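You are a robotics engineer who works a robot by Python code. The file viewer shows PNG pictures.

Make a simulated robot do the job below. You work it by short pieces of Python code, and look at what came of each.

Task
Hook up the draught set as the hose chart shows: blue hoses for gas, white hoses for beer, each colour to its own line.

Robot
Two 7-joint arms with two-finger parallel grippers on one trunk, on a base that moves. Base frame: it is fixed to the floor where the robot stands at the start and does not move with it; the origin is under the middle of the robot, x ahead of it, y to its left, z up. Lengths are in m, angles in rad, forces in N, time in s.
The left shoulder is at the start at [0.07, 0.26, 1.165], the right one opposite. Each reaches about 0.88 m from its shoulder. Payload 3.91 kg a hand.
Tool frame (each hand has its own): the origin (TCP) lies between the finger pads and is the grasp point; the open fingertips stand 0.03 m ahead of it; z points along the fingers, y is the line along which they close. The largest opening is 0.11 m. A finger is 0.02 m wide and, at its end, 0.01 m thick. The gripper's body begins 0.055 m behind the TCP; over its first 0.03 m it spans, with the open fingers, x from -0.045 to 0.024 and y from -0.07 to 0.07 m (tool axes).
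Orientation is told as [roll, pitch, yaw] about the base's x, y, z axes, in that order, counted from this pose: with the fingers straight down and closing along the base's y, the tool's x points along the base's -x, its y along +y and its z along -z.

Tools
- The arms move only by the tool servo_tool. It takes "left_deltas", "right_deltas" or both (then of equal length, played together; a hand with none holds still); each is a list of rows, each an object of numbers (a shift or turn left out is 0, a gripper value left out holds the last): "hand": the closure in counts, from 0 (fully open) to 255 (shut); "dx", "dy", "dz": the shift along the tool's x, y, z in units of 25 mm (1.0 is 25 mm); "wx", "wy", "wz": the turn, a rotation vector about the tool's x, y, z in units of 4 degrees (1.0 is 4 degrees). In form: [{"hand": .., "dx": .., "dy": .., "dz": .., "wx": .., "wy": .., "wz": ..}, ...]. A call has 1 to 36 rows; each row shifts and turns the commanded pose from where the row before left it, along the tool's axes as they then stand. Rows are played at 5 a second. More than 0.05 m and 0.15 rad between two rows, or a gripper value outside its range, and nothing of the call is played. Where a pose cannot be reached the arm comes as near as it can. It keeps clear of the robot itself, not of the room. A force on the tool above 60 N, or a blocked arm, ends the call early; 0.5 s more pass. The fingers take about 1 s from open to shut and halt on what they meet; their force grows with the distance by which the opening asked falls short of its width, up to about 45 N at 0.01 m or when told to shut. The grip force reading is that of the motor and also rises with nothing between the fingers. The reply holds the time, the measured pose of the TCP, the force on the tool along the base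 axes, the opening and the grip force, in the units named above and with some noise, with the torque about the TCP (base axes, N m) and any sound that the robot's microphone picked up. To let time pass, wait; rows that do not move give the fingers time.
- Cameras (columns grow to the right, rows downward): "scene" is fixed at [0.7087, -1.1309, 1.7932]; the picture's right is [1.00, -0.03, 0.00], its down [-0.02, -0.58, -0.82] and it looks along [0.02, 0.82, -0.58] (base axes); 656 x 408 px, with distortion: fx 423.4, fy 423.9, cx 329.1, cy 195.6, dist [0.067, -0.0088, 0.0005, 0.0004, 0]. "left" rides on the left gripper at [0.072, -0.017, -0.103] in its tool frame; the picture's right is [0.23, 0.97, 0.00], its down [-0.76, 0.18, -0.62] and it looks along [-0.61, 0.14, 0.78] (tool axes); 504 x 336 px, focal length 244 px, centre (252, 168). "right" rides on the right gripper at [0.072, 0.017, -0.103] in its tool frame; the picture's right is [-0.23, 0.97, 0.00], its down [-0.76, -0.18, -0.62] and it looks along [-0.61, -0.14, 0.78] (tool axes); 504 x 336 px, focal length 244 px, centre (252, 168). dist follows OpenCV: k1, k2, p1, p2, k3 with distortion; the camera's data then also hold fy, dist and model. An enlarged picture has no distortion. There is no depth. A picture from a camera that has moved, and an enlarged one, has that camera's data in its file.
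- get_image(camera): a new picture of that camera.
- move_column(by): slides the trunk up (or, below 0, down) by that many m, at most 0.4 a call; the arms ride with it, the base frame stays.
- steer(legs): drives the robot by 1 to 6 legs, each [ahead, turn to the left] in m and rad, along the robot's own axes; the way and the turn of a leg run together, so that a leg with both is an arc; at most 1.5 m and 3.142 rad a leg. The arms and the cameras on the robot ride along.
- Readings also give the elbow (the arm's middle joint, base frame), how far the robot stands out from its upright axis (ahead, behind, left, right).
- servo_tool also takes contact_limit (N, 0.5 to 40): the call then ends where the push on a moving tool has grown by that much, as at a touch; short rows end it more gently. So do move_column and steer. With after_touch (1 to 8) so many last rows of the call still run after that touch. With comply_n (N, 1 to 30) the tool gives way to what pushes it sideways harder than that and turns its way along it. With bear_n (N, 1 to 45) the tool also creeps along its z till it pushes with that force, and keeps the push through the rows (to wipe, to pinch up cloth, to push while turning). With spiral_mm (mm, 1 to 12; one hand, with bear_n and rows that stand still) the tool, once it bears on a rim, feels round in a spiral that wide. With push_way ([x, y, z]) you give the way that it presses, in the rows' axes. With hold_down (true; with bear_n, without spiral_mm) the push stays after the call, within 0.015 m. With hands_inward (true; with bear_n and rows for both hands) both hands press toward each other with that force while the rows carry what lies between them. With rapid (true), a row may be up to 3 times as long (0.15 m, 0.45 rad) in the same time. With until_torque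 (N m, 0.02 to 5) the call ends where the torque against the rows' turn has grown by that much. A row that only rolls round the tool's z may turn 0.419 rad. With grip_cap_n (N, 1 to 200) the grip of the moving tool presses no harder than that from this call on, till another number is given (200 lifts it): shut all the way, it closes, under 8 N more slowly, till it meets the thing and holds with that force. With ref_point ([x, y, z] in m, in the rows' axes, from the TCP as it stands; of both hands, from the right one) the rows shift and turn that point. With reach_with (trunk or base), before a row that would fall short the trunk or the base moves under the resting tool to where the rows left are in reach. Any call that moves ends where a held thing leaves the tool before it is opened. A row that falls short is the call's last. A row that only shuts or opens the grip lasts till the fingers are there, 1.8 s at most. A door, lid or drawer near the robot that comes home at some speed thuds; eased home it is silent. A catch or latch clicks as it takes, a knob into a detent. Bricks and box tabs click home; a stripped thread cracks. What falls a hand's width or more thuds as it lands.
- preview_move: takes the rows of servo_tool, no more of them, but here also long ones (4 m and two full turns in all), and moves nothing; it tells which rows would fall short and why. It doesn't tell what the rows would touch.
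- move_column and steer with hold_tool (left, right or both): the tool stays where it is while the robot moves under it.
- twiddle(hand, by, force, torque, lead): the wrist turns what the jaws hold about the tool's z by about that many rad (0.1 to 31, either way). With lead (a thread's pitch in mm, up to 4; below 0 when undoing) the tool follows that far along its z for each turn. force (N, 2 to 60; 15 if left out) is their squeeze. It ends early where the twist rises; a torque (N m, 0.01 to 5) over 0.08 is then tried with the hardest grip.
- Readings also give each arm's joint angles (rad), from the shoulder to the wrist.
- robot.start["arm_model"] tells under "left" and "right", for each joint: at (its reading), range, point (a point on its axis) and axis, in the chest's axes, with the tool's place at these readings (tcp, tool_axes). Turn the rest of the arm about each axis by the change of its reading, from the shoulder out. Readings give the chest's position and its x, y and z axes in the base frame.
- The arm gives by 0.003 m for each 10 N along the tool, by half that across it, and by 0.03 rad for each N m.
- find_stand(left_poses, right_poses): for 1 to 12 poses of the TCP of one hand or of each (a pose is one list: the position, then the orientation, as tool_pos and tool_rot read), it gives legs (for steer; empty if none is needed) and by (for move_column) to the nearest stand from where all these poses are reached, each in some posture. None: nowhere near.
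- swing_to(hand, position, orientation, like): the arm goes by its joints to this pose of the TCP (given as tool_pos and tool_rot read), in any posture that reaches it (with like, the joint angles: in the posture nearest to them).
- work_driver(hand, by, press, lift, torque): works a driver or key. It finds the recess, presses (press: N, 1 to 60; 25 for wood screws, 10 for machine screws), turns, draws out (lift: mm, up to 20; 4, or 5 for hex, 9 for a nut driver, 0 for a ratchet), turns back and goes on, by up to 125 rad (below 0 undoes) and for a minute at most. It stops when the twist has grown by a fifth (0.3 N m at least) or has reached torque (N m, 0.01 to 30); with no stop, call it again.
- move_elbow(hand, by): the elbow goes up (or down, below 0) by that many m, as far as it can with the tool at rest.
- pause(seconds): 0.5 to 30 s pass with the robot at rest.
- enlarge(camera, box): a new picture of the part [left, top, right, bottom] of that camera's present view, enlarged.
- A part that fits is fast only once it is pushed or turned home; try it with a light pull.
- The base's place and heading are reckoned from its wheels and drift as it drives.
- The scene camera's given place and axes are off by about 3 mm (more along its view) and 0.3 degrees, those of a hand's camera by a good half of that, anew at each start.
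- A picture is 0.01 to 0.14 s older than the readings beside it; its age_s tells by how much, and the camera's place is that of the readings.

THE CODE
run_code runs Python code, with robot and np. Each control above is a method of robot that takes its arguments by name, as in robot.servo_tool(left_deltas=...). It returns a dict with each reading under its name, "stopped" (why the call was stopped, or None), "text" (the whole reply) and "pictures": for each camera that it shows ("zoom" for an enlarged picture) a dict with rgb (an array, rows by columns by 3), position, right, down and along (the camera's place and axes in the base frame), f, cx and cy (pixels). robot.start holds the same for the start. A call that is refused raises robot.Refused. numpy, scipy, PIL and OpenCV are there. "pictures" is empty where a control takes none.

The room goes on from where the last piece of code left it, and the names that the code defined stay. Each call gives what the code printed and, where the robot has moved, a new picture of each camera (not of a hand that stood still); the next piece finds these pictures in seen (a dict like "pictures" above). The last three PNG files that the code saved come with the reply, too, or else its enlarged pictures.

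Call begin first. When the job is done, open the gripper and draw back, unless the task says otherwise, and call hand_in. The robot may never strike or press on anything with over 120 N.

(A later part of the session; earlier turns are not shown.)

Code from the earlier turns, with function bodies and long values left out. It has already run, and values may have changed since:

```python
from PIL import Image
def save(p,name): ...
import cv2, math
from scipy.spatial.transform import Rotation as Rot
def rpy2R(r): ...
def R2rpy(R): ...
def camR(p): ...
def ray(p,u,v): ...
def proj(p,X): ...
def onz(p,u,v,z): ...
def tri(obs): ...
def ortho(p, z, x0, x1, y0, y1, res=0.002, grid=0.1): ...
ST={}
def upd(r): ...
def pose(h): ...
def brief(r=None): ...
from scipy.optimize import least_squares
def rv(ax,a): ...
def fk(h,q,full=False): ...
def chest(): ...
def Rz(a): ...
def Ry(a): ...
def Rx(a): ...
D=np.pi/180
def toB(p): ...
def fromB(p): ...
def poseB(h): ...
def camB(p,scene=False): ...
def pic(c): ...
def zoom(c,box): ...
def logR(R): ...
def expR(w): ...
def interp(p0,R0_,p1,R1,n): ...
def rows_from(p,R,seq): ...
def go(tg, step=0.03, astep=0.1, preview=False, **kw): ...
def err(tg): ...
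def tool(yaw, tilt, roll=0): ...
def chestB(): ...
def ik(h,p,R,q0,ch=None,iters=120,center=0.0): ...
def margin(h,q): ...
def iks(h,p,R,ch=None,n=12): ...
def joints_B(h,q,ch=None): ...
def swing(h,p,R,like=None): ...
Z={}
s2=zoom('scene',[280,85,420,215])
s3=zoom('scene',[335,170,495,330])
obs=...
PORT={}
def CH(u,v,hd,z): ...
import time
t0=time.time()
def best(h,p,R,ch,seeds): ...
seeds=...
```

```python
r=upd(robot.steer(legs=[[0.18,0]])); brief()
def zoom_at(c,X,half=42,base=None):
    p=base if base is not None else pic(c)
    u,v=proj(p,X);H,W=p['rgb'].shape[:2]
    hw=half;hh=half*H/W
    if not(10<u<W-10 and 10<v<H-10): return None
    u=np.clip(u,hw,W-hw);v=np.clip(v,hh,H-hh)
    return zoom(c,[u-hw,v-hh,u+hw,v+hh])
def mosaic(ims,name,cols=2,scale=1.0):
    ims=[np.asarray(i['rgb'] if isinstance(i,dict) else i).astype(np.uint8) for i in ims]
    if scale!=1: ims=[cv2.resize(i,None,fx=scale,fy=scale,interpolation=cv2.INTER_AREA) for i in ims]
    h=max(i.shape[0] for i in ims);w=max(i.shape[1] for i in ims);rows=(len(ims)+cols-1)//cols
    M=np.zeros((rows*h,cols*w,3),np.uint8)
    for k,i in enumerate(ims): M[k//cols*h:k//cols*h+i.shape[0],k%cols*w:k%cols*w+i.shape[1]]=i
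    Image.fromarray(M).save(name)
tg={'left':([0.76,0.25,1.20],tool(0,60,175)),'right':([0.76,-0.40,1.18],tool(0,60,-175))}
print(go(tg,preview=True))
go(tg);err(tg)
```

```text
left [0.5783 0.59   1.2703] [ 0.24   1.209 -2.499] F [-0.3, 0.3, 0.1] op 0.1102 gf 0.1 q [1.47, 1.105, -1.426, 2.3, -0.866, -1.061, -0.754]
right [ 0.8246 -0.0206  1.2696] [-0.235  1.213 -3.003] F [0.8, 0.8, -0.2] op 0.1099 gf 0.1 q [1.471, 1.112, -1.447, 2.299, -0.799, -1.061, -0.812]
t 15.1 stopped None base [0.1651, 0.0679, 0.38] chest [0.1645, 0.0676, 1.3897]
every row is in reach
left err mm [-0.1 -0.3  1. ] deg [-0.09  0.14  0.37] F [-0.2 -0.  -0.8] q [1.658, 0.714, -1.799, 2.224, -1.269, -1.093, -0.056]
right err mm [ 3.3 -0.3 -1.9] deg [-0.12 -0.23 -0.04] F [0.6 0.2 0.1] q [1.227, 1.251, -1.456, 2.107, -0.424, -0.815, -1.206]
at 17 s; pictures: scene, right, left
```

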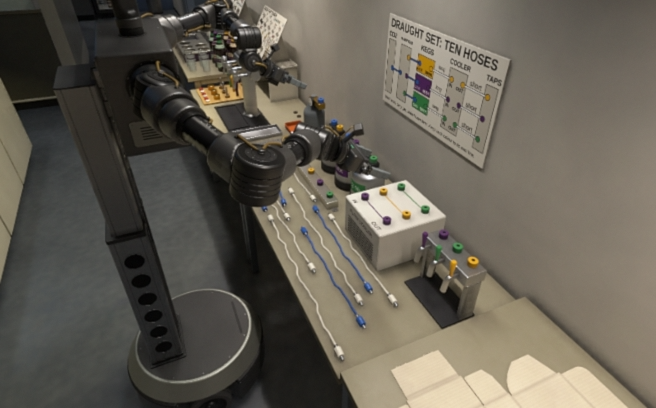

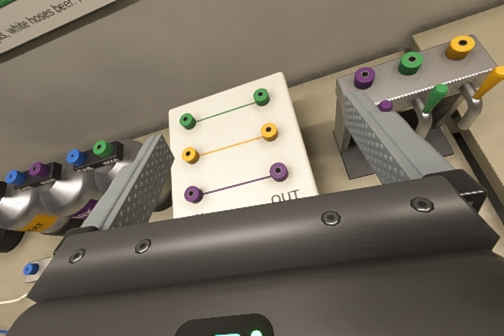

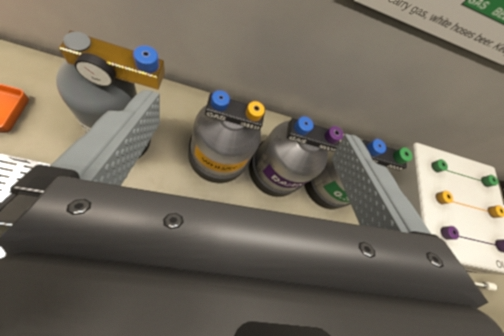

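```python
zs=[zoom_at('left',PORT['co2']),zoom_at('left',PORT['kYb']),zoom_at('right',PORT['oY']),zoom_at('right',PORT['tP'])]
mosaic(zs,'z1.png')
def patch(p,X,half=0.025,res=0.00025):
    return ortho(p,X[2],X[0]-half,X[0]+half,X[1]-half,X[1]+half,res,grid=0)
mosaic([patch(z,PORT[k]) for z,k in zip(zs,['co2','kYb','oY','tP'])],'z2.png',cols=4)
```

```text
at 17 s; pictures: z1.png, z2.png
```

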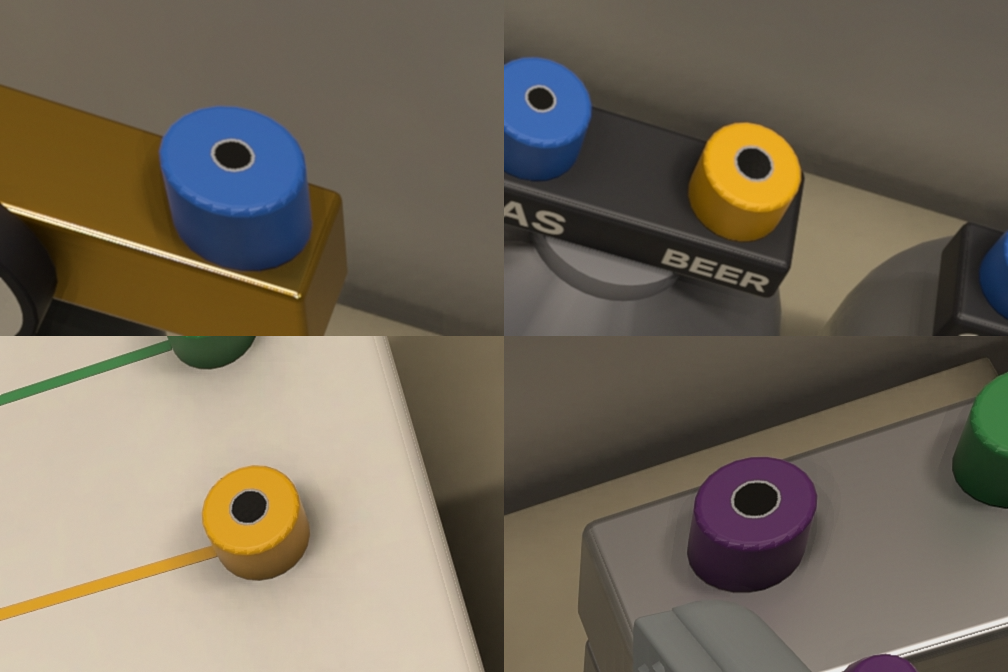

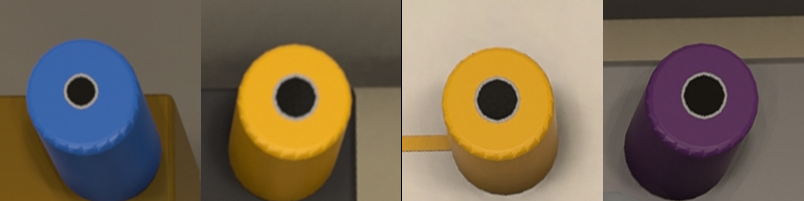

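```python
GAS={'co2','kYg','kPg','kGg','mB','mY','mP','mG'}
def find_hole(z,X,k,half=0.022,res=0.0002):
    im=patch(z,X,half,res);V=im.max(2).astype(np.float32)
    r=(0.0035 if k in GAS else 0.0048)/res;n=int(0.008/res);yy,xx=np.mgrid[-n:n+1,-n:n+1];rr=np.hypot(xx,yy)
    T=np.clip(rr-r+1,0,2).astype(np.float32)
    M=cv2.matchTemplate(V,T,cv2.TM_CCOEFF_NORMED);_,sc_,_,(c,rw)=cv2.minMaxLoc(M);c+=n;rw+=n
    sub=V[rw-n:rw+n+1,c-n:c+n+1];dark=np.median(sub[rr<r*0.7]);br=np.median(sub[(rr>r*1.3)&(rr<n)])
    m=(sub<(dark+br)/2)&(rr<r*1.35)
    if m.sum()<10: return None,0
    a=m.sum()/(np.pi*r*r);cx=c+xx[m].mean();cy=rw+yy[m].mean()
    if not 0.7<a<1.35 or dark>0.62*br: sc_*=0.3
    return np.array([X[0]+half-cy*res,X[1]+half-cx*res,X[2]]),sc_
def sight(c,keys=None,thr=0.68,verbose=True,half=0.022):
    base=pic(c);out=[]
    for k in (keys or PORT):
        X=PORT[k]
        if (X-base['position'])@base['along']<0.05: continue
        z=zoom_at(c,X,base=base,half=42 if c!='scene' else 55)
        if z is None: continue
        Y,s=find_hole(z,X,k,half)
        if s>thr:
            d=(Y-z['position'])@camR(z);out.append(dict(c=c,k=k,pos=z['position'],R=camR(z),d=d/np.linalg.norm(d),Y=Y,s=s))
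    if verbose: print(c,' '.join('%s(%.1f,%.1f)'%(o['k'],*((o['Y']-PORT[o['k']])[:2]*1000)) for o in out))
    return out
OBS=[]
OBS+=sight('left');OBS+=sight('right')
views=[(([0.74,0.05,1.17],tool(0,45,175)),([0.78,-0.58,1.17],tool(0,50,-175))),
       (([0.84,0.30,1.20],tool(-25,50,175)),([0.84,-0.30,1.14],tool(20,50,-175))),
       (([0.70,0.28,1.05],tool(-10,55,175)),([0.70,-0.15,1.05],tool(10,55,-175)))]
for a,b in views:
    tg={'left':a,'right':b};pv=go(tg,preview=True);print(pv)
    if 'every row' not in pv: continue
    go(tg);upd(robot.pause(seconds=0.6));OBS+=sight('left');OBS+=sight('right')
err(tg);Image.fromarray(np.zeros((4,4,3),np.uint8)).save('z1.png')
```

```text
left co2(2.3,4.9) kYg(0.7,2.2) kYb(0.8,1.4) kPg(0.6,1.1) kPb(1.5,-0.7) kGg(1.2,-2.3) kGb(1.2,-3.5) iP(-1.7,-11.5) iY(-0.3,-12.4) iG(1.2,-14.5) oG(0.1,-13.6)
right kPg(-3.8,9.0) kPb(-2.3,6.5) kGg(-1.7,6.5) kGb(-1.1,6.3) mB(-5.2,6.2) iP(-1.2,2.1) iY(-0.4,2.3) iG(0.4,3.4) oP(-0.3,1.9) oY(0.2,1.3) oG(0.8,1.6) tP(1.2,-0.2) tG(1.0,-0.9) tY(1.3,-1.1)
every row is in reach
left kPg(3.4,5.7) kPb(4.4,3.2) kGg(4.1,1.3) kGb(4.0,-0.1) mB(0.7,6.2) mP(1.3,4.1) mG(1.0,2.5) iP(0.8,-7.9) iY(2.4,-8.5) iG(4.2,-9.8) oP(0.5,-7.1) oY(1.7,-8.6) oG(3.1,-10.3)
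right mP(-2.7,8.0) iP(-1.2,5.6) iY(-0.5,6.0) iG(0.2,7.9) oP(-0.7,3.9) oG(0.9,5.3) tP(1.3,4.1) tG(1.3,2.4) tY(1.7,2.2)
every row is in reach
left kYg(-2.0,-0.2) kYb(-1.7,-0.7) kPg(-2.0,-1.0) kPb(-0.7,-2.4) kGg(-1.1,-3.8) kGb(-1.2,-4.9) iP(-4.2,-12.8) iY(-3.1,-13.7) iG(-2.2,-15.8) oG(-2.7,-14.0)
right kPg(-2.3,10.8) kPb(-0.7,8.1) kGg(-0.2,7.8) kGb(0.2,7.3) mB(-3.5,7.6) mY(-2.3,6.8) iY(-0.1,2.2) iG(0.7,3.1) oG(1.3,1.1)
every row is in reach
left kGg(5.8,-7.4) kGb(5.7,-9.5) mB(0.8,0.6) mY(0.8,0.3) mP(1.0,-1.4) mG(0.3,-2.2)
right kYb(0.8,10.9) mB(-1.6,7.8) mY(-0.8,6.8) mG(0.4,4.9) iP(3.1,-1.2)
left err mm [0.8 0.3 3.6] deg [-0.04 -0.14 -0.07] F [-0.2 -0.1  0.5] q [1.306, 1.004, -2.128, 2.187, 0.305, -0.99, -1.573]
right err mm [0.2 3.2 0. ] deg [ 0.04 -0.03 -0.15] F [-0.7 -0.4  0.3] q [1.15, 0.661, -1.894, 2.149, 0.173, -1.321, -1.501]
at 28 s; pictures: scene, right, left
```

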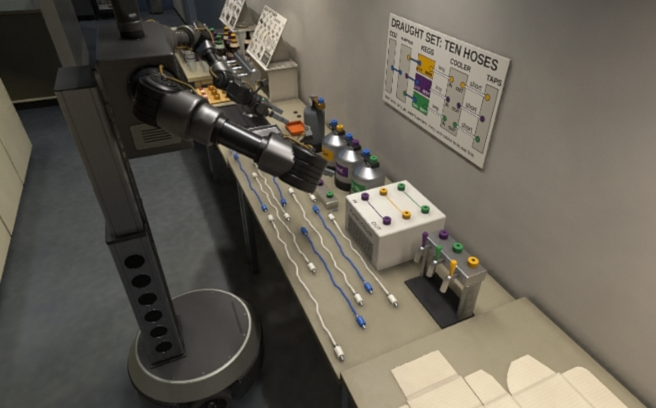

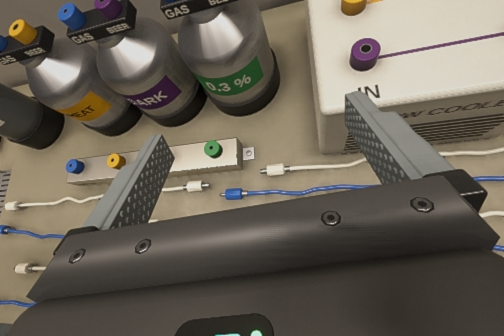

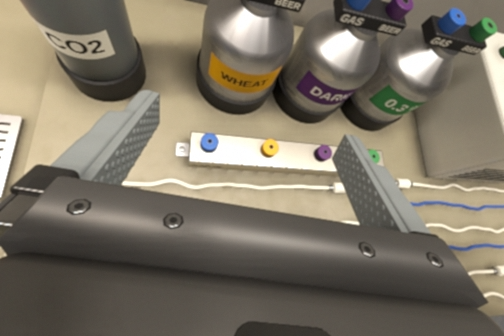

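```python
OBS+=sight('scene',thr=0.55)
KEYS=list(PORT)
def bundle(OBS,arm=False,foc=False,show=True):
    n=len(KEYS);x0=np.r_[np.array([PORT[k] for k in KEYS]).ravel(),np.zeros(18),np.zeros(12),np.zeros(3)]
    ci={'left':0,'right':1,'scene':2}
    I=np.array([KEYS.index(o['k']) for o in OBS]);C=np.array([ci[o['c']] for o in OBS]);POS=np.array([o['pos'] for o in OBS]);RR=np.array([o['R'] for o in OBS]);DD=np.array([o['d'] for o in OBS])
    def raw(x):
        P=x[:3*n].reshape(n,3);cal=x[3*n:3*n+18].reshape(3,6);ab=np.vstack([x[3*n+18:3*n+30].reshape(2,6),np.zeros(6)]);fs=x[-3:]
        d=DD.copy();d[:,:2]*=(1+fs[C])[:,None];d/=np.linalg.norm(d,axis=1)[:,None]
        d=Rot.from_rotvec(cal[C,3:]).apply(d);d=np.einsum('nij,nj->ni',RR,d);o=POS+np.einsum('nij,nj->ni',RR,cal[C,:3])
        Q=Rot.from_rotvec(ab[C,3:]);c0=np.array([0.25,0,1.38]);o=Q.apply(o-c0)+c0+ab[C,:3];d=Q.apply(d)
        w=P[I]-o;L=np.linalg.norm(w,axis=1);return w-d*(w*d).sum(1)[:,None],L
    def res(x):
        e,L=raw(x);cal=x[3*n:3*n+18].reshape(3,6);ab=x[3*n+18:3*n+30].reshape(2,6)
        sg=np.array([[.002]*3+[.003]*3]*2+[[.004]*3+[.008]*3])
        return np.r_[(e/(0.0004+0.001*L)[:,None]).ravel(),(cal/sg).ravel(),(ab/(np.array([.003]*3+[.008]*3) if arm else 1e-6)).ravel(),x[-3:]/(0.02 if foc else 1e-6),(x[:3*n]-x0[:3*n])/0.05]
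    s=least_squares(res,x0,x_scale=0.001,loss='soft_l1',f_scale=2);e,L=raw(s.x);en=np.linalg.norm(e,axis=1)
    if show:
        print('rms mm',[round(1000*np.sqrt((en[C==i]**2).mean()),2) for i in range(3) if (C==i).any()],'max',round(en.max()*1000,1),'cost',round(s.cost,1))
        print('cal',np.round(s.x[3*n:3*n+18].reshape(3,6)*1000,1));print('arm',np.round(s.x[3*n+18:3*n+30].reshape(2,6)*1000,1),'f',s.x[-3:])
    return s.x,e
for a,f in((0,0),(1,0),(0,1),(1,1)):
    x,e=bundle(OBS,a,f);print(x[:60].reshape(20,3)[[0,1,6,7,10,11,16,19]].round(4).tolist())
```

```text
scene co2(-1.4,0.6) kYg(-2.3,-0.3) kYb(-2.2,-1.3) kPg(-2.2,0.6) kPb(-1.2,-1.2) kGg(-1.0,-0.4) kGb(-1.0,-0.2) mG(-0.4,0.6) iP(0.1,-0.0) iY(-0.2,-0.4) iG(-0.4,0.9) oP(-0.4,0.4) oY(-0.9,-0.6) oG(-1.4,-0.5) tP(-1.4,0.9) tG(-2.8,-1.9) tY(-2.8,-1.7)
rms mm [np.float64(0.28), np.float64(0.45), np.float64(0.42)] max 1.3 cost 12.7
cal [[-2.4  1.7  4.1  1.3 -0.7 -4.9]
 [-0.8  0.8  2.3  0.1 -3.2  1.9]
 [-0.5 -0.9  1.5  1.9 -1.6 -4.4]]
arm [[ 0.  0. -0. -0.  0.  0.]
 [-0. -0.  0.  0. -0. -0.]] f [-0. -0. -0.]
[[0.9259, 0.3758, 1.0487], [0.948, 0.2744, 0.9816], [0.9539, -0.0847, 0.9809], [0.7983, 0.2879, 0.8117], [0.8031, -0.0116, 0.8108], [0.8413, -0.2363, 0.9357], [0.9936, -0.384, 0.936], [0.9482, -0.6746, 0.9665]]
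rms mm [np.float64(0.31), np.float64(0.41), np.float64(0.42)] max 1.2 cost 11.8
cal [[-1.9  1.4  3.4  1.5 -1.  -5. ]
 [-1.   1.2  3.  -0.4 -2.5  1.8]
 [-0.6 -0.4  1.2  1.4 -1.5 -2.8]]
arm [[ 0.3  0.4 -0.5 -1.4  1.8 -1.9]
 [ 0.  -1.4  0.5  0.6  0.2 -1.4]] f [-0. -0. -0.]
[[0.9261, 0.3741, 1.0477], [0.9481, 0.2727, 0.9806], [0.9535, -0.0864, 0.98], [0.7982, 0.2862, 0.8111], [0.8026, -0.0132, 0.8102], [0.8406, -0.238, 0.9351], [0.9926, -0.3859, 0.9353], [0.9468, -0.6763, 0.9658]]
rms mm [np.float64(0.28), np.float64(0.38), np.float64(0.4)] max 0.9 cost 10.2
cal [[-3.1  1.5  1.8  1.   0.5 -4.9]
 [-0.3  0.6  0.6 -0.4 -4.8  2.2]
 [-0.1 -0.2  0.3  2.2 -1.8 -3.7]]
arm [[-0.  0. -0. -0.  0.  0.]
 [ 0. -0.  0.  0. -0. -0.]] f [-0.0089 -0.0082 -0.0022]
[[0.9268, 0.3762, 1.0475], [0.9484, 0.2743, 0.9808], [0.9541, -0.0846, 0.9801], [0.7986, 0.2876, 0.8106], [0.8033, -0.0115, 0.8101], [0.8416, -0.2362, 0.9348], [0.9937, -0.3837, 0.9348], [0.9485, -0.6742, 0.9651]]
rms mm [np.float64(0.29), np.float64(0.32), np.float64(0.37)] max 0.8 cost 9.1
cal [[-2.5  0.9  1.3  1.3  0.4 -4.8]
 [-0.1  1.3  1.  -1.5 -4.3  2.3]
 [-0.2  0.   0.3  1.5 -1.6 -2.4]]
arm [[ 0.3  0.4 -0.5 -1.9  2.4 -1.7]
 [-0.  -0.8  0.5 -0.1 -0.8 -1.3]] f [-0.0081 -0.0106 -0.0024]
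[[0.9269, 0.3745, 1.0463], [0.9483, 0.2726, 0.9796], [0.9536, -0.0862, 0.9792], [0.7986, 0.2858, 0.8095], [0.8028, -0.0132, 0.8095], [0.841, -0.2378, 0.9344], [0.9927, -0.3854, 0.9343], [0.9472, -0.6757, 0.9647]]
at 28 s; pictures: 176_zoom.png, 177_zoom.png, 178_zoom.png
```

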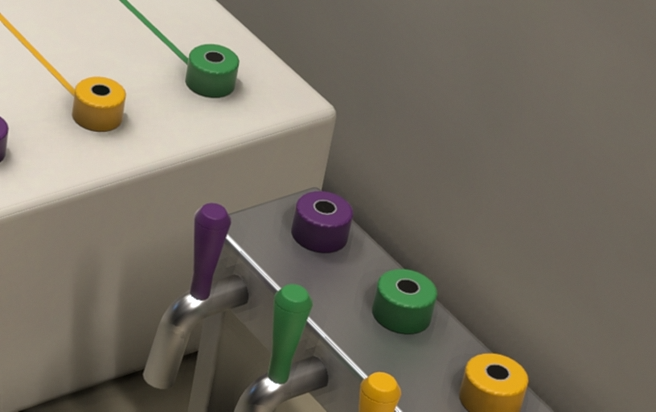

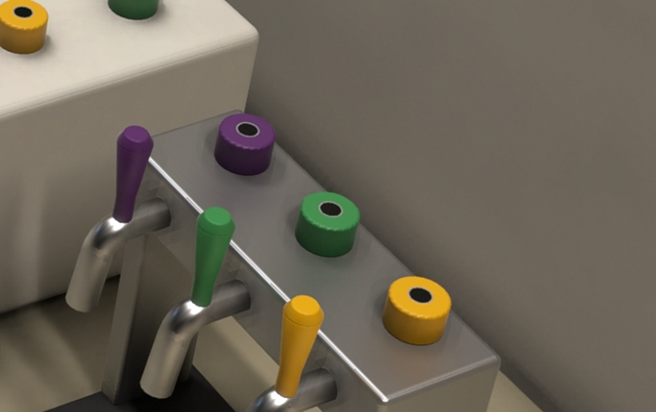

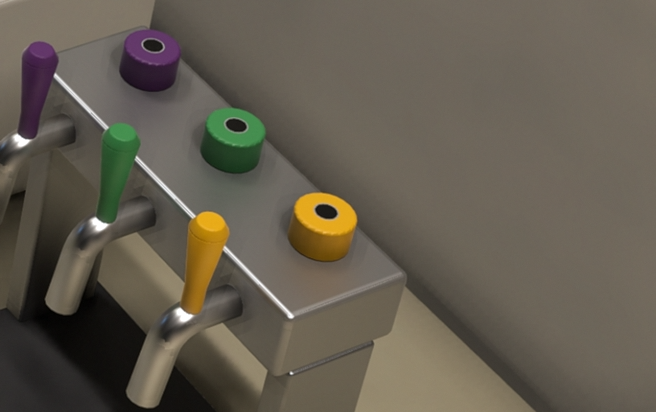

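```python
for i,k in enumerate(KEYS): PORT[k]=x[3*i:3*i+3].copy()
ZT=0.755
def sd_box(P,lo,hi):
    c=(np.array(lo)+hi)/2;h=(np.array(hi)-lo)/2;q=np.abs(P-c)-h
    return np.linalg.norm(np.maximum(q,0),axis=1)+np.minimum(q.max(1),0)
def sd_cyl(P,x,y,r,z0,z1):
    q=np.stack([np.hypot(P[:,0]-x,P[:,1]-y)-r,np.abs(P[:,2]-(z0+z1)/2)-(z1-z0)/2],1)
    return np.linalg.norm(np.maximum(q,0),axis=1)+np.minimum(q.max(1),0)
PLUGGED=set()
def obstacles(P,skip=()):
    o={'table':sd_box(P,[0.49,-2,ZT-0.04],[1.3,2,ZT]),'wall':1.15-P[:,0],
       'cooler':sd_box(P,[0.787,-0.44,ZT],[1.05,-0.183,0.917]),'man':sd_box(P,[0.778,-0.05,ZT],[0.823,0.325,0.792]),
       'taps':sd_box(P,[0.92,-0.715,ZT],[0.977,-0.505,0.947]),'handles':sd_box(P,[0.868,-0.69,0.88],[0.92,-0.535,0.992]),'spouts':sd_box(P,[0.84,-0.69,0.86],[0.92,-0.535,0.93]),
       'co2b':np.minimum(sd_cyl(P,0.925,0.435,0.058,ZT,0.99),sd_box(P,[0.895,0.355,0.99],[0.945,0.46,1.035])),
       'tower':sd_box(P,[0.6,0.92,ZT],[1.2,1.3,1.25])}
    for c in'YPG':
        m=(PORT['k'+c+'g']+PORT['k'+c+'b'])/2
        o['keg'+c]=np.minimum(sd_cyl(P,m[0],m[1],0.066,ZT,0.915),sd_box(P,[m[0]-0.02,m[1]-0.048,0.9],[m[0]+0.02,m[1]+0.048,0.962]))
    for k,X in PORT.items():
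        if k not in skip: o[k]=sd_cyl(P,X[0],X[1],0.014,X[2]-0.018,X[2]+(0.06 if k in PLUGGED else 0))
    return o
def boxpts(x0,x1,y0,y1,z0,z1,s=0.015):
    g=[np.linspace(a,b,max(2,int(np.ceil((b-a)/s))+1)) for a,b in((x0,x1),(y0,y1),(z0,z1))]
    return np.stack(np.meshgrid(*g,indexing='ij'),-1).reshape(-1,3)
BODY=np.vstack([boxpts(-0.045,0.024,-0.07,0.07,-0.085,-0.055),boxpts(-0.045,0.035,-0.055,0.055,-0.135,-0.085,0.025)])
def handpts(h,op=0.03):
    s=-1 if h=='left' else 1
    F=np.vstack([boxpts(-0.01,0.01,op/2,op/2+0.01,0,0.03,0.01),boxpts(-0.01,0.01,op/2,op/2+0.016,-0.055,0,0.012)]);F=np.vstack([F,F*[1,-1,1]])
    cam=np.array([[0.072+0.009,s*0.019,-0.103-0.012],[0.055,s*0.012,-0.13],[0,0,-0.14],[0,0,-0.19]])
    return np.vstack([F,BODY,cam]),np.r_[np.zeros(len(F)+len(BODY)),0.028,0.015,0.046,0.058],['finger']*len(F)+['body']*len(BODY)+['cam','stalk','flange','wrist']
def armpts(h,p,R,q=None,op=0.03,ch=None):
    L,r,nm=handpts(h,op);P=L@R.T+p
    if q is not None:
        J=joints_B(h,q,ch);ex=[J[4]]+[J[4]+(J[3]-J[4])*t for t in(0.25,0.5,0.75,1)]+[(J[3]+J[2])/2]
        P=np.vstack([P,ex]);r=np.r_[r,0.068,0.05,0.05,0.055,0.075,0.06];nm=nm+['j5','fore','fore','fore','elbow','upper']
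    return P,r,nm
def clear(h,p,R,q=None,op=0.03,skip=(),ch=None,n=3):
    P,r,nm=armpts(h,np.array(p,float),R,q,op,ch);o=obstacles(P,skip);L=[]
    for k,d in o.items():
        i=np.argmin(d-r);L.append((round(float((d-r)[i]),3),k,nm[i]))
    return sorted(L)[:n]
def hh(a,b):
    Pa,ra,na=a;Pb,rb,nb=b;Dm=np.linalg.norm(Pa[:,None]-Pb[None],axis=2)-ra[:,None]-rb[None];i,j=np.unravel_index(Dm.argmin(),Dm.shape);return round(float(Dm[i,j]),3),na[i],nb[j]
def check(tg,n=8,skip=(),show=True):
    q={h:np.array(ST[h+'_joint angles']) for h in('left','right')};worst={h:(9,) for h in tg};wh=(9,);em={h:0 for h in tg};mg={h:9 for h in tg}
    path={h:(interp(*poseB(h),np.array(tg[h][0],float),tg[h][1],n) if h in tg else [poseB(h)]*n) for h in q}
    for i in range(n):
        A={}
        for h in q:
            p,R=path[h][i];op=ST[h+'_opening']
            if h in tg:
                q[h],e=ik(h,p,R,q[h]);em[h]=max(em[h],e);mg[h]=min(mg[h],margin(h,q[h]));worst[h]=min(worst[h],clear(h,p,R,q[h],op,skip)[0])
            A[h]=armpts(h,p,R,q[h],op)
        wh=min(wh,hh(A['left'],A['right']))
    if show: print('clear',worst,'hands',wh,'ikerr',{h:round(v,3) for h,v in em.items()},'margin',{h:round(v,2) for h,v in mg.items()})
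    return min(min(w[0] for w in worst.values()),wh[0])
def sgo(tg,minc=0.01,skip=(),**kw):
    c=check(tg,skip=skip);pv=go(tg,preview=True,**{k:v for k,v in kw.items() if k in('step','astep')})
    if c<minc or 'every row' not in pv: raise RuntimeError('not played: clearance %.3f; %s'%(c,pv))
    return go(tg,**kw)
tg={'left':([0.76,0.30,1.08],tool(-30,40,90)),'right':([0.76,-0.32,1.08],tool(30,40,-90))}
sgo(tg);upd(robot.pause(seconds=0.6));OBS+=sight('left');OBS+=sight('right');err(tg)
Image.fromarray(np.zeros((4,4,3),np.uint8)).save('z1.png')
```

```text
clear {'left': (0.123, 'co2b', 'finger'), 'right': (0.108, 'cooler', 'finger')} hands (0.309, 'finger', 'finger') ikerr {'left': 0.0, 'right': 0.0} margin {'left': 0.34, 'right': 0.36}
left kYb(10.3,-6.0) kPg(10.6,-10.2) kPb(10.7,-12.8) mB(3.7,-1.2) mY(3.6,-3.4) mP(3.7,-5.6) mG(3.7,-7.2)
right kYb(4.9,14.1) kPg(5.7,13.7) kPb(6.1,12.7) kGg(6.8,11.4) kGb(7.2,9.9) mY(0.6,6.6) mP(1.0,6.5) mG(1.3,4.2) iP(3.3,4.0) iY(5.4,4.2) iG(7.6,4.5)
left err mm [-0.9 -0.1 -1.3] deg [ 0.14 -0.21 -0.21] F [ 0.4 -0.9  0.3] q [1.552, 0.997, -1.95, 1.915, -0.508, -0.346, 0.195]
right err mm [ 2.6 -1.7 -0.4] deg [-0.19  0.1   0.15] F [ 0.2 -0.6  0.6] q [0.841, 0.962, -0.841, 1.84, -1.021, -0.419, -0.059]
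at 32 s; pictures: scene, right, left
```

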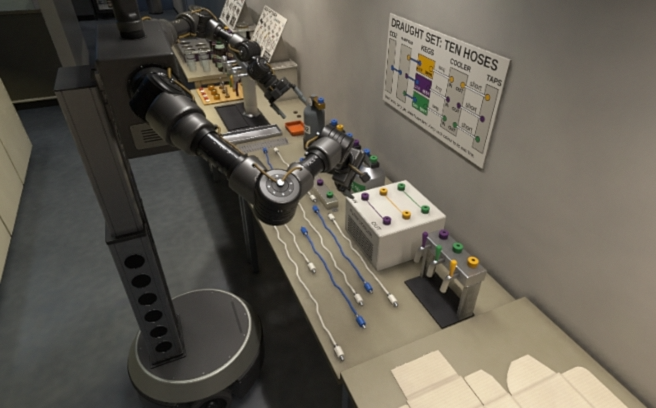

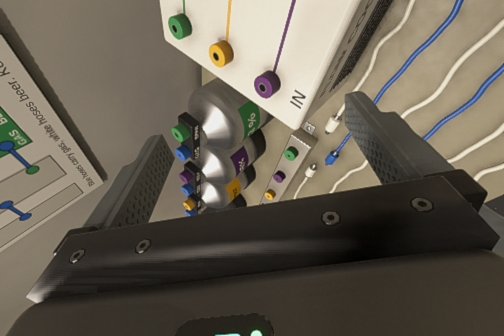

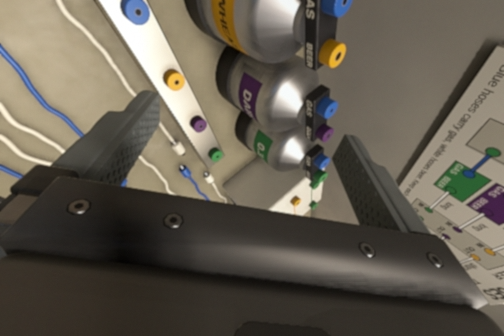

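```python
views=[(([0.80,0.24,0.93],tool(-20,20,0)),([0.88,-0.30,1.04],tool(20,20,0))),
       (([0.90,0.20,1.09],tool(-30,20,0)),([0.92,-0.50,1.08],tool(10,20,0))),
       (([0.92,0.04,1.06],tool(-30,35,0)),([0.93,-0.37,1.01],tool(10,40,0)))]
for i,(a,b) in enumerate(views):
    tg={'left':a,'right':b}
    try:
        if i==1: sgo({'left':([0.78,0.22,1.08],a[1])})
        sgo(tg,minc=0.025)
    except RuntimeError as ex: print(ex);continue
    upd(robot.pause(seconds=0.6));OBS+=sight('left');OBS+=sight('right');err(tg)
for a,f in((0,0),(1,0),(0,1),(1,1)):
    x,e=bundle(OBS,a,f);print(x[:60].reshape(20,3)[[0,1,6,7,10,11,16,19]].round(4).tolist())
Image.fromarray(np.zeros((4,4,3),np.uint8)).save('z1.png')
```

```text
clear {'left': (0.051, 'kegY', 'finger'), 'right': (0.073, 'iP', 'finger')} hands (0.405, 'body', 'finger') ikerr {'left': 0.0, 'right': 0.0} margin {'left': 0.61, 'right': 0.12}
left mB(2.9,2.9) mY(2.4,-0.7) mP(2.3,-3.7)
right kGg(6.6,8.6) iY(5.3,1.1) iG(7.2,1.4) oY(6.0,-2.3)
left err mm [ 1.7 -0.4 -1.2] deg [-0.26  0.22 -0.06] F [0.7 0.4 0.8] q [1.232, 0.55, -1.705, 1.332, -0.859, -0.33, 1.899]
right err mm [-0.4  1.2 -0.1] deg [ 0.21 -0.1  -0.17] F [-0.1  0.6  0.6] q [1.157, 0.473, -0.894, 0.937, -1.316, -0.545, 1.386]
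clear {'left': (0.052, 'kegY', 'finger')} hands (0.39, 'body', 'body') ikerr {'left': 0.0} margin {'left': 0.31}
clear {'left': (0.079, 'kYg', 'finger'), 'right': (0.052, 'handles', 'finger')} hands (0.409, 'body', 'body') ikerr {'left': 0.0, 'right': 0.0} margin {'left': 0.3, 'right': 0.03}
left kYg(6.6,3.5) kYb(6.1,1.3) kPg(5.7,-1.7) kGb(4.7,-6.7) iG(4.1,-6.7)
right iG(4.5,3.6) oG(5.3,0.8) tP(5.1,-2.4) tG(5.4,-4.0) tY(5.7,-5.7)
left err mm [ 2.5 -2.  -0.3] deg [ 0.07 -0.1   0.25] F [ 0.5 -0.9  0. ] q [1.527, 0.332, -1.677, 0.951, -1.1, -0.003, 1.684]
right err mm [-0.8 -1.6  0.9] deg [0.21 0.04 0.11] F [-0.3 -0.4  0.5] q [1.342, 0.464, -0.099, 0.059, -0.754, -0.981, 0.141]
clear {'left': (0.051, 'kPb', 'finger'), 'right': (0.042, 'handles', 'finger')} hands (0.271, 'finger', 'finger') ikerr {'left': 0.0, 'right': 0.0} margin {'left': 0.4, 'right': 0.04}
left kPg(8.1,2.7) kPb(7.9,0.1) kGg(7.6,-3.4) iY(4.3,-5.8) iG(6.2,-6.3) oG(5.3,-7.7)
right iG(7.6,4.2) oY(5.5,-1.2) oG(8.9,-1.3)
left err mm [-2.7  1.1 -1.6] deg [-0.02  0.07 -0.29] F [ 0.   0.1 -0.9] q [1.398, 0.138, -1.635, 0.955, -0.799, -0.239, 1.761]
right err mm [ 0.3 -0.6  1.2] deg [-0.17  0.21 -0.43] F [-0.1 -0.5 -1. ] q [0.824, 0.454, -0.339, 0.949, -0.801, -0.712, 0.791]
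rms mm [np.float64(0.67), np.float64(0.59), np.float64(0.56)] max 1.4 cost 35.3
cal [[-0.1 -0.7  2.1  0.6 -2.  -4. ]
 [ 0.5 -0.5  0.2  1.2 -3.1  3.5]
 [ 0.2  0.1 -0.1  3.3 -0.7 -3.5]]
arm [[-0. -0. -0. -0.  0. -0.]
 [ 0.  0.  0.  0. -0.  0.]] f [-0.  0.  0.]
[[0.9287, 0.3753, 1.0505], [0.9495, 0.2731, 0.985], [0.9556, -0.0863, 0.983], [0.8002, 0.2865, 0.8136], [0.8048, -0.0132, 0.8129], [0.8426, -0.2381, 0.9375], [0.9952, -0.3861, 0.9372], [0.9486, -0.677, 0.9683]]
rms mm [np.float64(0.51), np.float64(0.56), np.float64(0.51)] max 1.4 cost 27.6
cal [[-0.   0.2  1.3  1.6 -1.4 -6.5]
 [ 0.4 -0.7  0.8  1.5 -2.6  3.4]
 [ 0.1 -0.2  0.1  2.4 -1.  -3. ]]
arm [[ 0.1  0.3 -1.3  0.3  1.5 -2.7]
 [-0.3 -0.3  1.  -0.5  2.1 -0.2]] f [-0. -0.  0.]
[[0.9275, 0.3735, 1.0497], [0.9487, 0.2717, 0.9839], [0.9546, -0.0871, 0.9822], [0.7993, 0.2855, 0.8127], [0.8036, -0.0139, 0.8122], [0.8416, -0.2387, 0.937], [0.994, -0.3868, 0.9366], [0.9477, -0.6776, 0.9678]]
rms mm [np.float64(0.65), np.float64(0.59), np.float64(0.57)] max 1.4 cost 34.3
cal [[-0.3 -0.5  1.   1.1 -1.3 -4. ]
 [ 0.5 -0.6  0.7  1.2 -2.8  3.4]
 [ 0.  -0.1  0.4  3.1 -0.7 -3.6]]
arm [[-0. -0. -0. -0.  0. -0.]
 [ 0.  0.  0.  0. -0.  0.]] f [-0.0038  0.0013  0.0012]
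[[0.9285, 0.3752, 1.0507], [0.9493, 0.2731, 0.9851], [0.9557, -0.0863, 0.9829], [0.8001, 0.2865, 0.8135], [0.8048, -0.0132, 0.8128], [0.8427, -0.238, 0.9374], [0.9954, -0.3861, 0.937], [0.9488, -0.6771, 0.9681]]
rms mm [np.float64(0.49), np.float64(0.55), np.float64(0.52)] max 1.3 cost 26.8
cal [[-0.2  0.4  0.3  2.2 -0.7 -6.5]
 [ 0.5 -0.7  0.6  1.5 -2.7  3.4]
 [ 0.  -0.2  0.3  2.3 -0.9 -3.1]]
arm [[ 0.2  0.3 -1.1  0.2  1.7 -2.9]
 [-0.4 -0.4  0.9 -0.5  1.9 -0.1]] f [-0.0037 -0.0006  0.0004]
[[0.9274, 0.3734, 1.0498], [0.9487, 0.2716, 0.9841], [0.9546, -0.0872, 0.9822], [0.7993, 0.2854, 0.8126], [0.8037, -0.0141, 0.8122], [0.8417, -0.2388, 0.9369], [0.9941, -0.3868, 0.9365], [0.9477, -0.6777, 0.9678]]
at 46 s; pictures: scene, right, left
```

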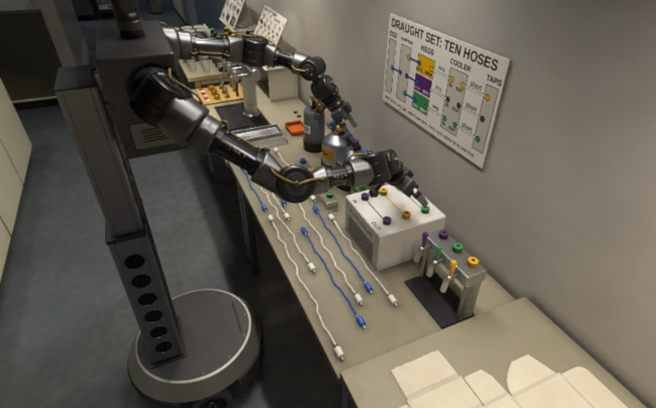

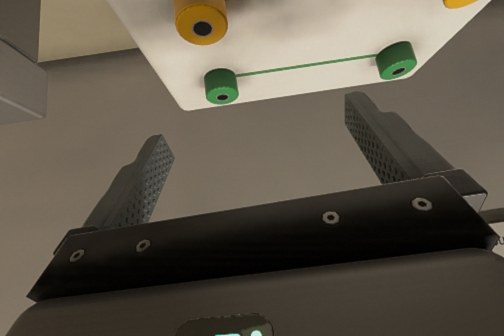

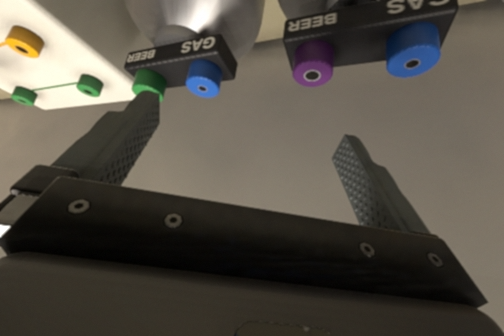

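```python
x,e=bundle(OBS,0,0,show=False)
for i,k in enumerate(KEYS): PORT[k]=x[3*i:3*i+3].copy()
CAL=dict(zip(['left','right','scene'],x[60:78].reshape(3,6)))
for k in PORT: print(k,PORT[k])
def calib(p,c):
    Rm=camR(p);U,_,Vt=np.linalg.svd(Rm);Rm=U@Vt;q=dict(p);q['position']=p['position']+Rm@CAL[c][:3];Rm=Rm@expR(CAL[c][3:])
    q['right'],q['down'],q['along']=Rm.T;return q
def pic(c): return calib(camB(robot.get_image(camera=c)['pictures'][c],c=='scene'),c)
def zoom(c,box): return calib(camB(robot.enlarge(camera=c,box=[int(round(b)) for b in box])['pictures']['zoom'],c=='scene'),c)
sgo({'left':([0.70,0.30,1.08],tool(-45,35)),'right':([0.70,-0.33,1.08],tool(45,35))})
up=ST['trunk travel left (down, up)'][1];print(up)
upd(robot.move_column(by=up-0.005));brief()
tg={'left':([0.573,0.324,0.87],tool(-90,-45)),'right':([0.598,-0.328,0.87],tool(90,-45))}
check(tg);print(go(tg,preview=True))
```

```text
co2 [0.9287 0.3753 1.0505]
kYg [0.9495 0.2731 0.985 ]
kYb [0.9512 0.2133 0.9835]
kPg [0.9527 0.1234 0.9834]
kPb [0.9535 0.0635 0.9834]
kGg [ 0.9549 -0.0263  0.983 ]
kGb [ 0.9556 -0.0863  0.983 ]
mB [0.8002 0.2865 0.8136]
mY [0.8017 0.1863 0.8132]
mP [0.8031 0.0866 0.8132]
mG [ 0.8048 -0.0132  0.8129]
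iP [ 0.8426 -0.2381  0.9375]
iY [ 0.918  -0.2369  0.9376]
iG [ 0.9929 -0.2359  0.9375]
oP [ 0.8449 -0.3887  0.9367]
oY [ 0.9202 -0.3875  0.9368]
oG [ 0.9952 -0.3861  0.9372]
tP [ 0.9465 -0.5472  0.9685]
tG [ 0.9475 -0.6121  0.9683]
tY [ 0.9486 -0.677   0.9683]
clear {'left': (0.048, 'kPg', 'finger'), 'right': (0.056, 'oY', 'finger')} hands (0.3, 'finger', 'finger') ikerr {'left': 0.0, 'right': 0.0} margin {'left': 0.51, 'right': 0.02}
0.044
left [0.5368 0.5417 1.1208] [ 0.001 -0.603 -0.403] F [0.2, 0.2, 0.2] op 0.1102 gf 0.0 q [1.4, 1.101, -1.66, 2.014, -0.77, -0.209, 1.566]
right [ 0.7726 -0.0426  1.1157] [-0.003 -0.612  1.171] F [0.9, 0.0, 0.4] op 0.1099 gf 0.1 q [0.695, 0.993, -0.6, 1.932, -1.258, -0.272, 1.354]
t 50.7 stopped None base [0.165, 0.0679, 0.38] chest [0.1656, 0.0686, 1.4239]
clear {'left': (0.087, 'table', 'finger'), 'right': (0.087, 'cooler', 'finger')} hands (0.147, 'j5', 'j5') ikerr {'left': 0.0, 'right': 0.0} margin {'left': 0.02, 'right': 0.02}
every row is in reach
at 51 s; pictures: scene, right, left
```

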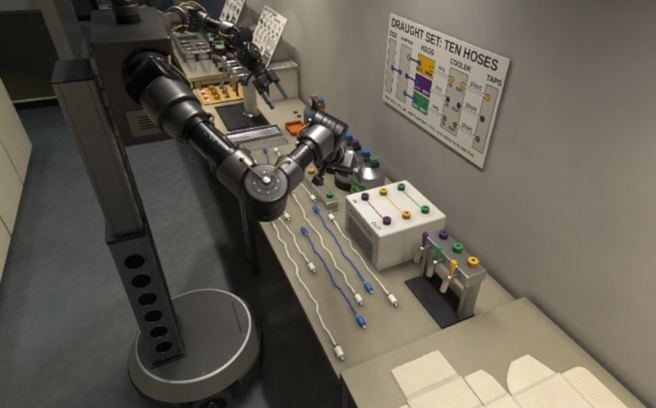

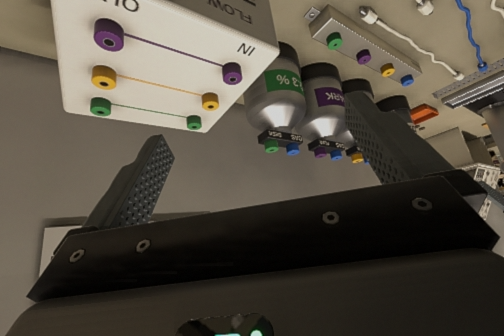

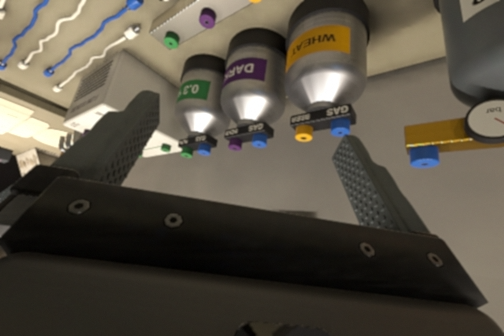

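```python
sgo({'left':([0.58,0.36,0.98],tool(-80,0)),'right':([0.58,-0.36,0.98],tool(80,0))})
tg={'left':([0.573,0.324,0.90],tool(-90,-45)),'right':([0.598,-0.328,0.90],tool(90,-45))}
for h in tg:
    print(h,ST[h+'_joint angles'],best(h,*tg[h],None,seeds))
sgo(tg);err(tg)
```

```text
clear {'left': (0.154, 'co2b', 'finger'), 'right': (0.131, 'cooler', 'finger')} hands (0.521, 'finger', 'finger') ikerr {'left': 0.0, 'right': 0.0} margin {'left': 0.37, 'right': 0.02}
left [1.316, 0.937, -1.925, 1.95, -1.093, -0.34, 1.136] (0.020425388447141923, array([ 1.2506,  0.0494, -2.5452,  1.4968, -1.3803, -0.2449,  1.6928]))
right [1.1, 0.953, -1.576, 1.922, -1.288, -0.389, 1.08] (0.0519075509076532, array([ 1.2514,  0.0645, -2.5137,  1.4004, -1.3839, -0.2445,  1.5788]))
clear {'left': (0.117, 'table', 'finger'), 'right': (0.117, 'table', 'finger')} hands (0.142, 'j5', 'j5') ikerr {'left': 0.0, 'right': 0.0} margin {'left': 0.02, 'right': 0.02}
left err mm [ 2.3 -1.5  1.6] deg [-0.08 -0.2  -0.04] F [-0.6 -0.3 -0.2] q [1.236, 0.08, -2.48, 1.492, -1.436, -0.284, 1.677]
right err mm [-2.   0.4  1.4] deg [ 0.6  -0.21 -0.13] F [-0.  -0.1  0.1] q [1.229, 0.11, -2.419, 1.408, -1.456, -0.309, 1.567]
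at 55 s; pictures: scene, right, left
```

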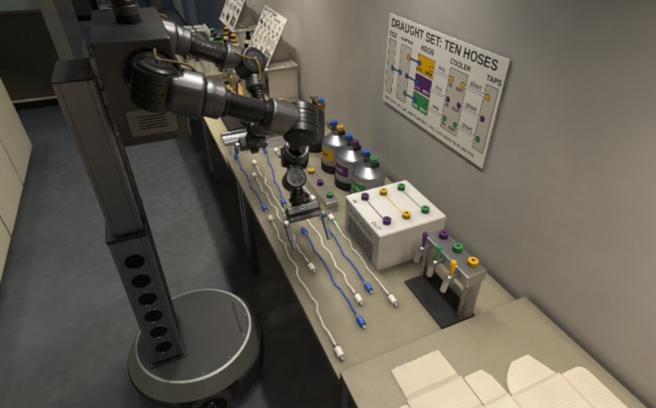

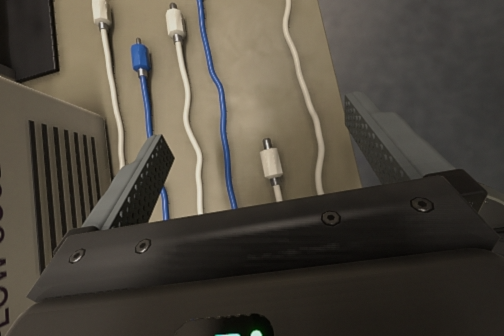

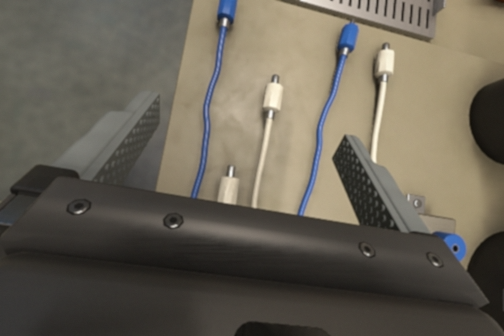

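```python
za=zoom('right',[215,130,329,206]);zb=zoom('left',[220,65,334,141]);zc=zoom('right',[100,0,235,90]);zd=zoom('left',[300,10,420,90])
mosaic([za,zb,zc,zd],'z1.png')
sa=zoom_at('scene',[0.607,0.434,0.765],half=55);sb=zoom_at('scene',[0.67,-0.52,0.765],half=55)
mosaic([sa,sb],'z2.png')
```

```text
at 55 s; pictures: z1.png, z2.png
```

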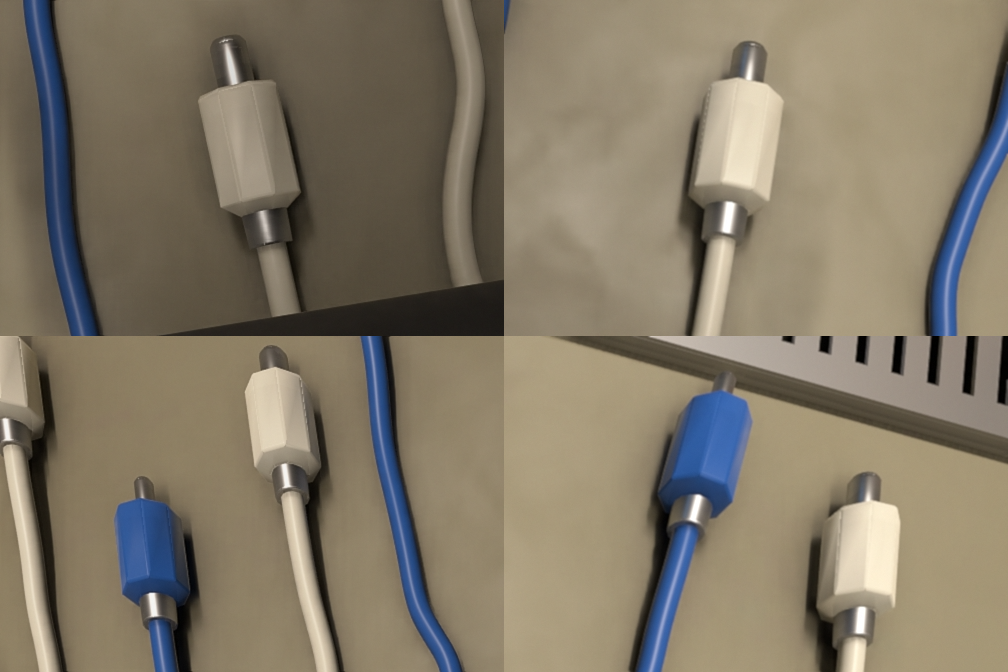

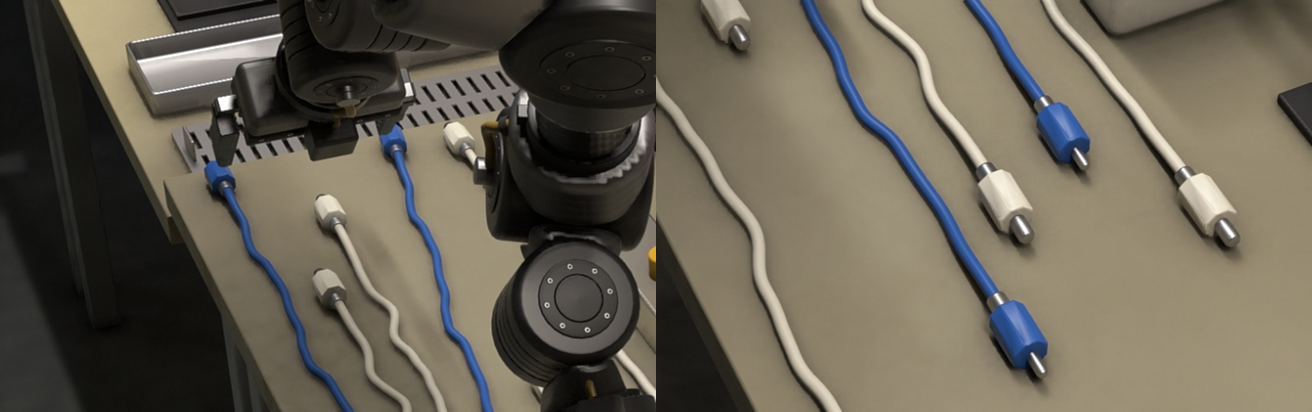

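```python
print(tri([(zc,273,16),(sb,368,234)]),tri([(zc,293,155),(sb,329,167)]))
print(tri([(zc,143,146),(sb,426,165)]),tri([(zc,160,280),(sb,385,101)]))
print(tri([(zb,219,228),(sa,339,225)]),tri([(zd,186,192),(sa,400,152)]))
def orthoG(p,X,half=0.04,res=0.0002):
    im=ortho(p,X[2],X[0]-half,X[0]+half,X[1]-half,X[1]+half,res,grid=0)
    n=im.shape[0]
    for k in range(0,n,int(round(0.01/res))):
        cv2.line(im,(k,0),(k,6),(255,0,0));cv2.line(im,(0,k),(6,k),(255,0,0))
    return im
Xa=onz(za,250,145,0.77);Xb=onz(zb,235,140,0.77);print(Xa,Xb)
mosaic([orthoG(za,Xa),orthoG(zb,Xb)],'z1.png')
```

```text
(array([ 0.6769, -0.5503,  0.7719]), [0.0, 0.0]) (array([ 0.6778, -0.5018,  0.7718]), [0.0009, 0.0009])
(array([ 0.7274, -0.5198,  0.7707]), [0.0003, 0.0003]) (array([ 0.7271, -0.4719,  0.7722]), [0.0004, 0.0004])
(array([0.6045, 0.3917, 0.7707]), [0.0007, 0.0007]) (array([0.6816, 0.4843, 0.771 ]), [0.0011, 0.0011])
[ 0.5942 -0.3396  0.77  ] [0.6044 0.4152 0.77  ]
at 55 s; pictures: z1.png
```

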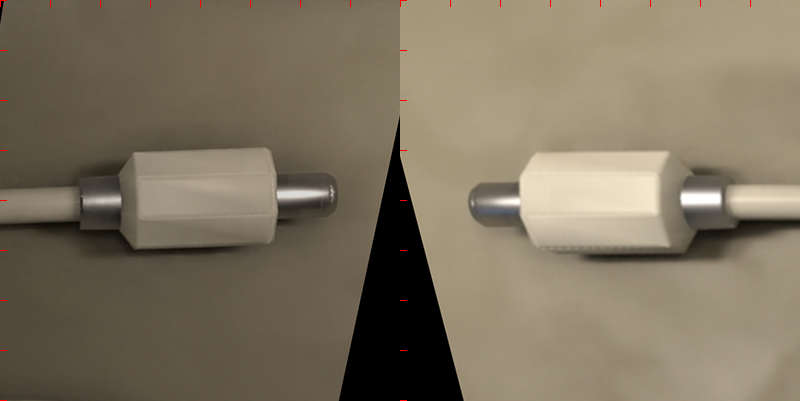

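```python
from scipy.spatial import ConvexHull
from scipy.ndimage import map_coordinates, gaussian_filter
from scipy.optimize import minimize
ZT=0.7613;ZA=0.7712
def ring(s,r,n=24,ph=0): t=np.arange(n)*2*np.pi/n+ph;return np.stack([np.full(n,s),r*np.cos(t),r*np.sin(t)],1)
def parts(blue):
    rp=0.003 if blue else 0.0045
    return [np.vstack([ring(-0.014,0.0105,8,np.pi/8),ring(0.0135,0.0105,8,np.pi/8),ring(0.014,0.0098,8,np.pi/8),ring(-0.0165,0.0055)]),
            np.vstack([ring(0.014,rp),ring(0.025,rp),ring(0.0262,rp-0.0007),ring(0.0268,rp-0.002)]),np.vstack([ring(-0.0165,0.0053),ring(-0.0255,0.0053)])]
def sil(p,c,Rp,blue,ds=4):
    H=[];out=[]
    for L in parts(blue):
        uv=proj(p,L@Rp.T+c);h=ConvexHull(uv);H.append((L,uv,h))
    for i,(L,uv,h) in enumerate(H):
        V=h.vertices
        for a,b in zip(V,np.roll(V,-1)):
            d=uv[b]-uv[a];l=np.linalg.norm(d);n=max(1,int(round(l/ds)));nr=np.array([d[1],-d[0]])/max(l,1e-9)
            for t in(np.arange(n)+0.5)/n:
                q=uv[a]+d*t
                if any(j!=i and (H[j][2].equations@np.r_[q,1]).max()<1.5 for j in range(3)): continue
                out.append(np.r_[L[a]+(L[b]-L[a])*t,nr,l/n,i])
    return np.array(out)
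def grads(p,sig):
    im=np.log(np.asarray(p['rgb'],np.float32)+25);im=cv2.GaussianBlur(im,(0,0),sig)
    return cv2.Sobel(im,cv2.CV_32F,1,0)/8*sig,cv2.Sobel(im,cv2.CV_32F,0,1)/8*sig
def score(p,G,S,c,Rp):
    uv=proj(p,S[:,:3]@Rp.T+c).astype(np.float32);mx,my=uv[:,0:1].copy(),uv[:,1:2].copy()
    gx=cv2.remap(G[0],mx,my,cv2.INTER_LINEAR)[:,0];gy=cv2.remap(G[1],mx,my,cv2.INTER_LINEAR)[:,0]
    g=np.linalg.norm(gx*S[:,3:4]+gy*S[:,4:5],axis=1);t=np.linalg.norm(gx*S[:,4:5]-gy*S[:,3:4],axis=1)
    g=np.maximum(g-t,0);return float((S[:,5]*g/(g+0.12)).sum()/S[:,5].sum())
def fit_table(p,X,ang,blue,span=0.012,aspan=15):
    c=np.array([X[0],X[1],ZA]);px=p['f']*0.001/np.linalg.norm(c-p['position'])
    S=sil(p,c,Rz(ang*D),blue);G=grads(p,max(1.0,px*0.9));g=np.arange(-span,span+1e-6,0.0015)
    b=max((score(p,G,S,c+[i,j,0],Rz((ang+a)*D)),i,j,a) for i in g for j in g for a in np.arange(-aspan,aspan+1,5.))
    x=np.array([(c[0]+b[1])*1000,(c[1]+b[2])*1000,ang+b[3]])
    for sg in(0.7,0.35):
        S=sil(p,np.r_[x[:2]/1000,ZA],Rz(x[2]*D),blue);G=grads(p,max(1.0,px*sg))
        o=minimize(lambda x:-score(p,G,S,np.r_[x[:2]/1000,ZA],Rz(x[2]*D)),x,method='Nelder-Mead',options=dict(initial_simplex=x+np.vstack([np.zeros(3),np.diag([.7,.7,2])]),xatol=0.03,fatol=1e-4));x=o.x
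    return np.r_[x[:2]/1000,ZA],x[2],-o.fun
def overlay(p,c,Rp,blue,col=(255,0,0),im=None):
    im=np.ascontiguousarray(np.asarray(p['rgb']).astype(np.uint8)).copy() if im is None else im
    S=sil(p,c,Rp,blue,7)
    for u,v in proj(p,S[:,:3]@Rp.T+c): cv2.circle(im,(int(round(u)),int(round(v))),1,col,-1)
    return im
ims=[]
for z_,X,a,b in((za,[0.597,-0.335],-90,0),(zb,[0.607,0.42],90,0),(zc,[0.73,-0.49],-90,1),(zd,[0.683,0.51],90,1)):
    c,an,s=fit_table(z_,X,a,b);print(c,round(an,1),round(s,2));ims.append(overlay(z_,c,Rz(an*D),b))
mosaic(ims,'z1.png')
```

```text
[ 0.5944 -0.3395  0.7712] -87.8 0.45
[0.6036 0.4124 0.7712] 90.6 0.4
[ 0.7275 -0.4944  0.7712] -89.9 0.43
[0.6812 0.505  0.7712] 80.6 0.37
at 55 s; pictures: z1.png
```

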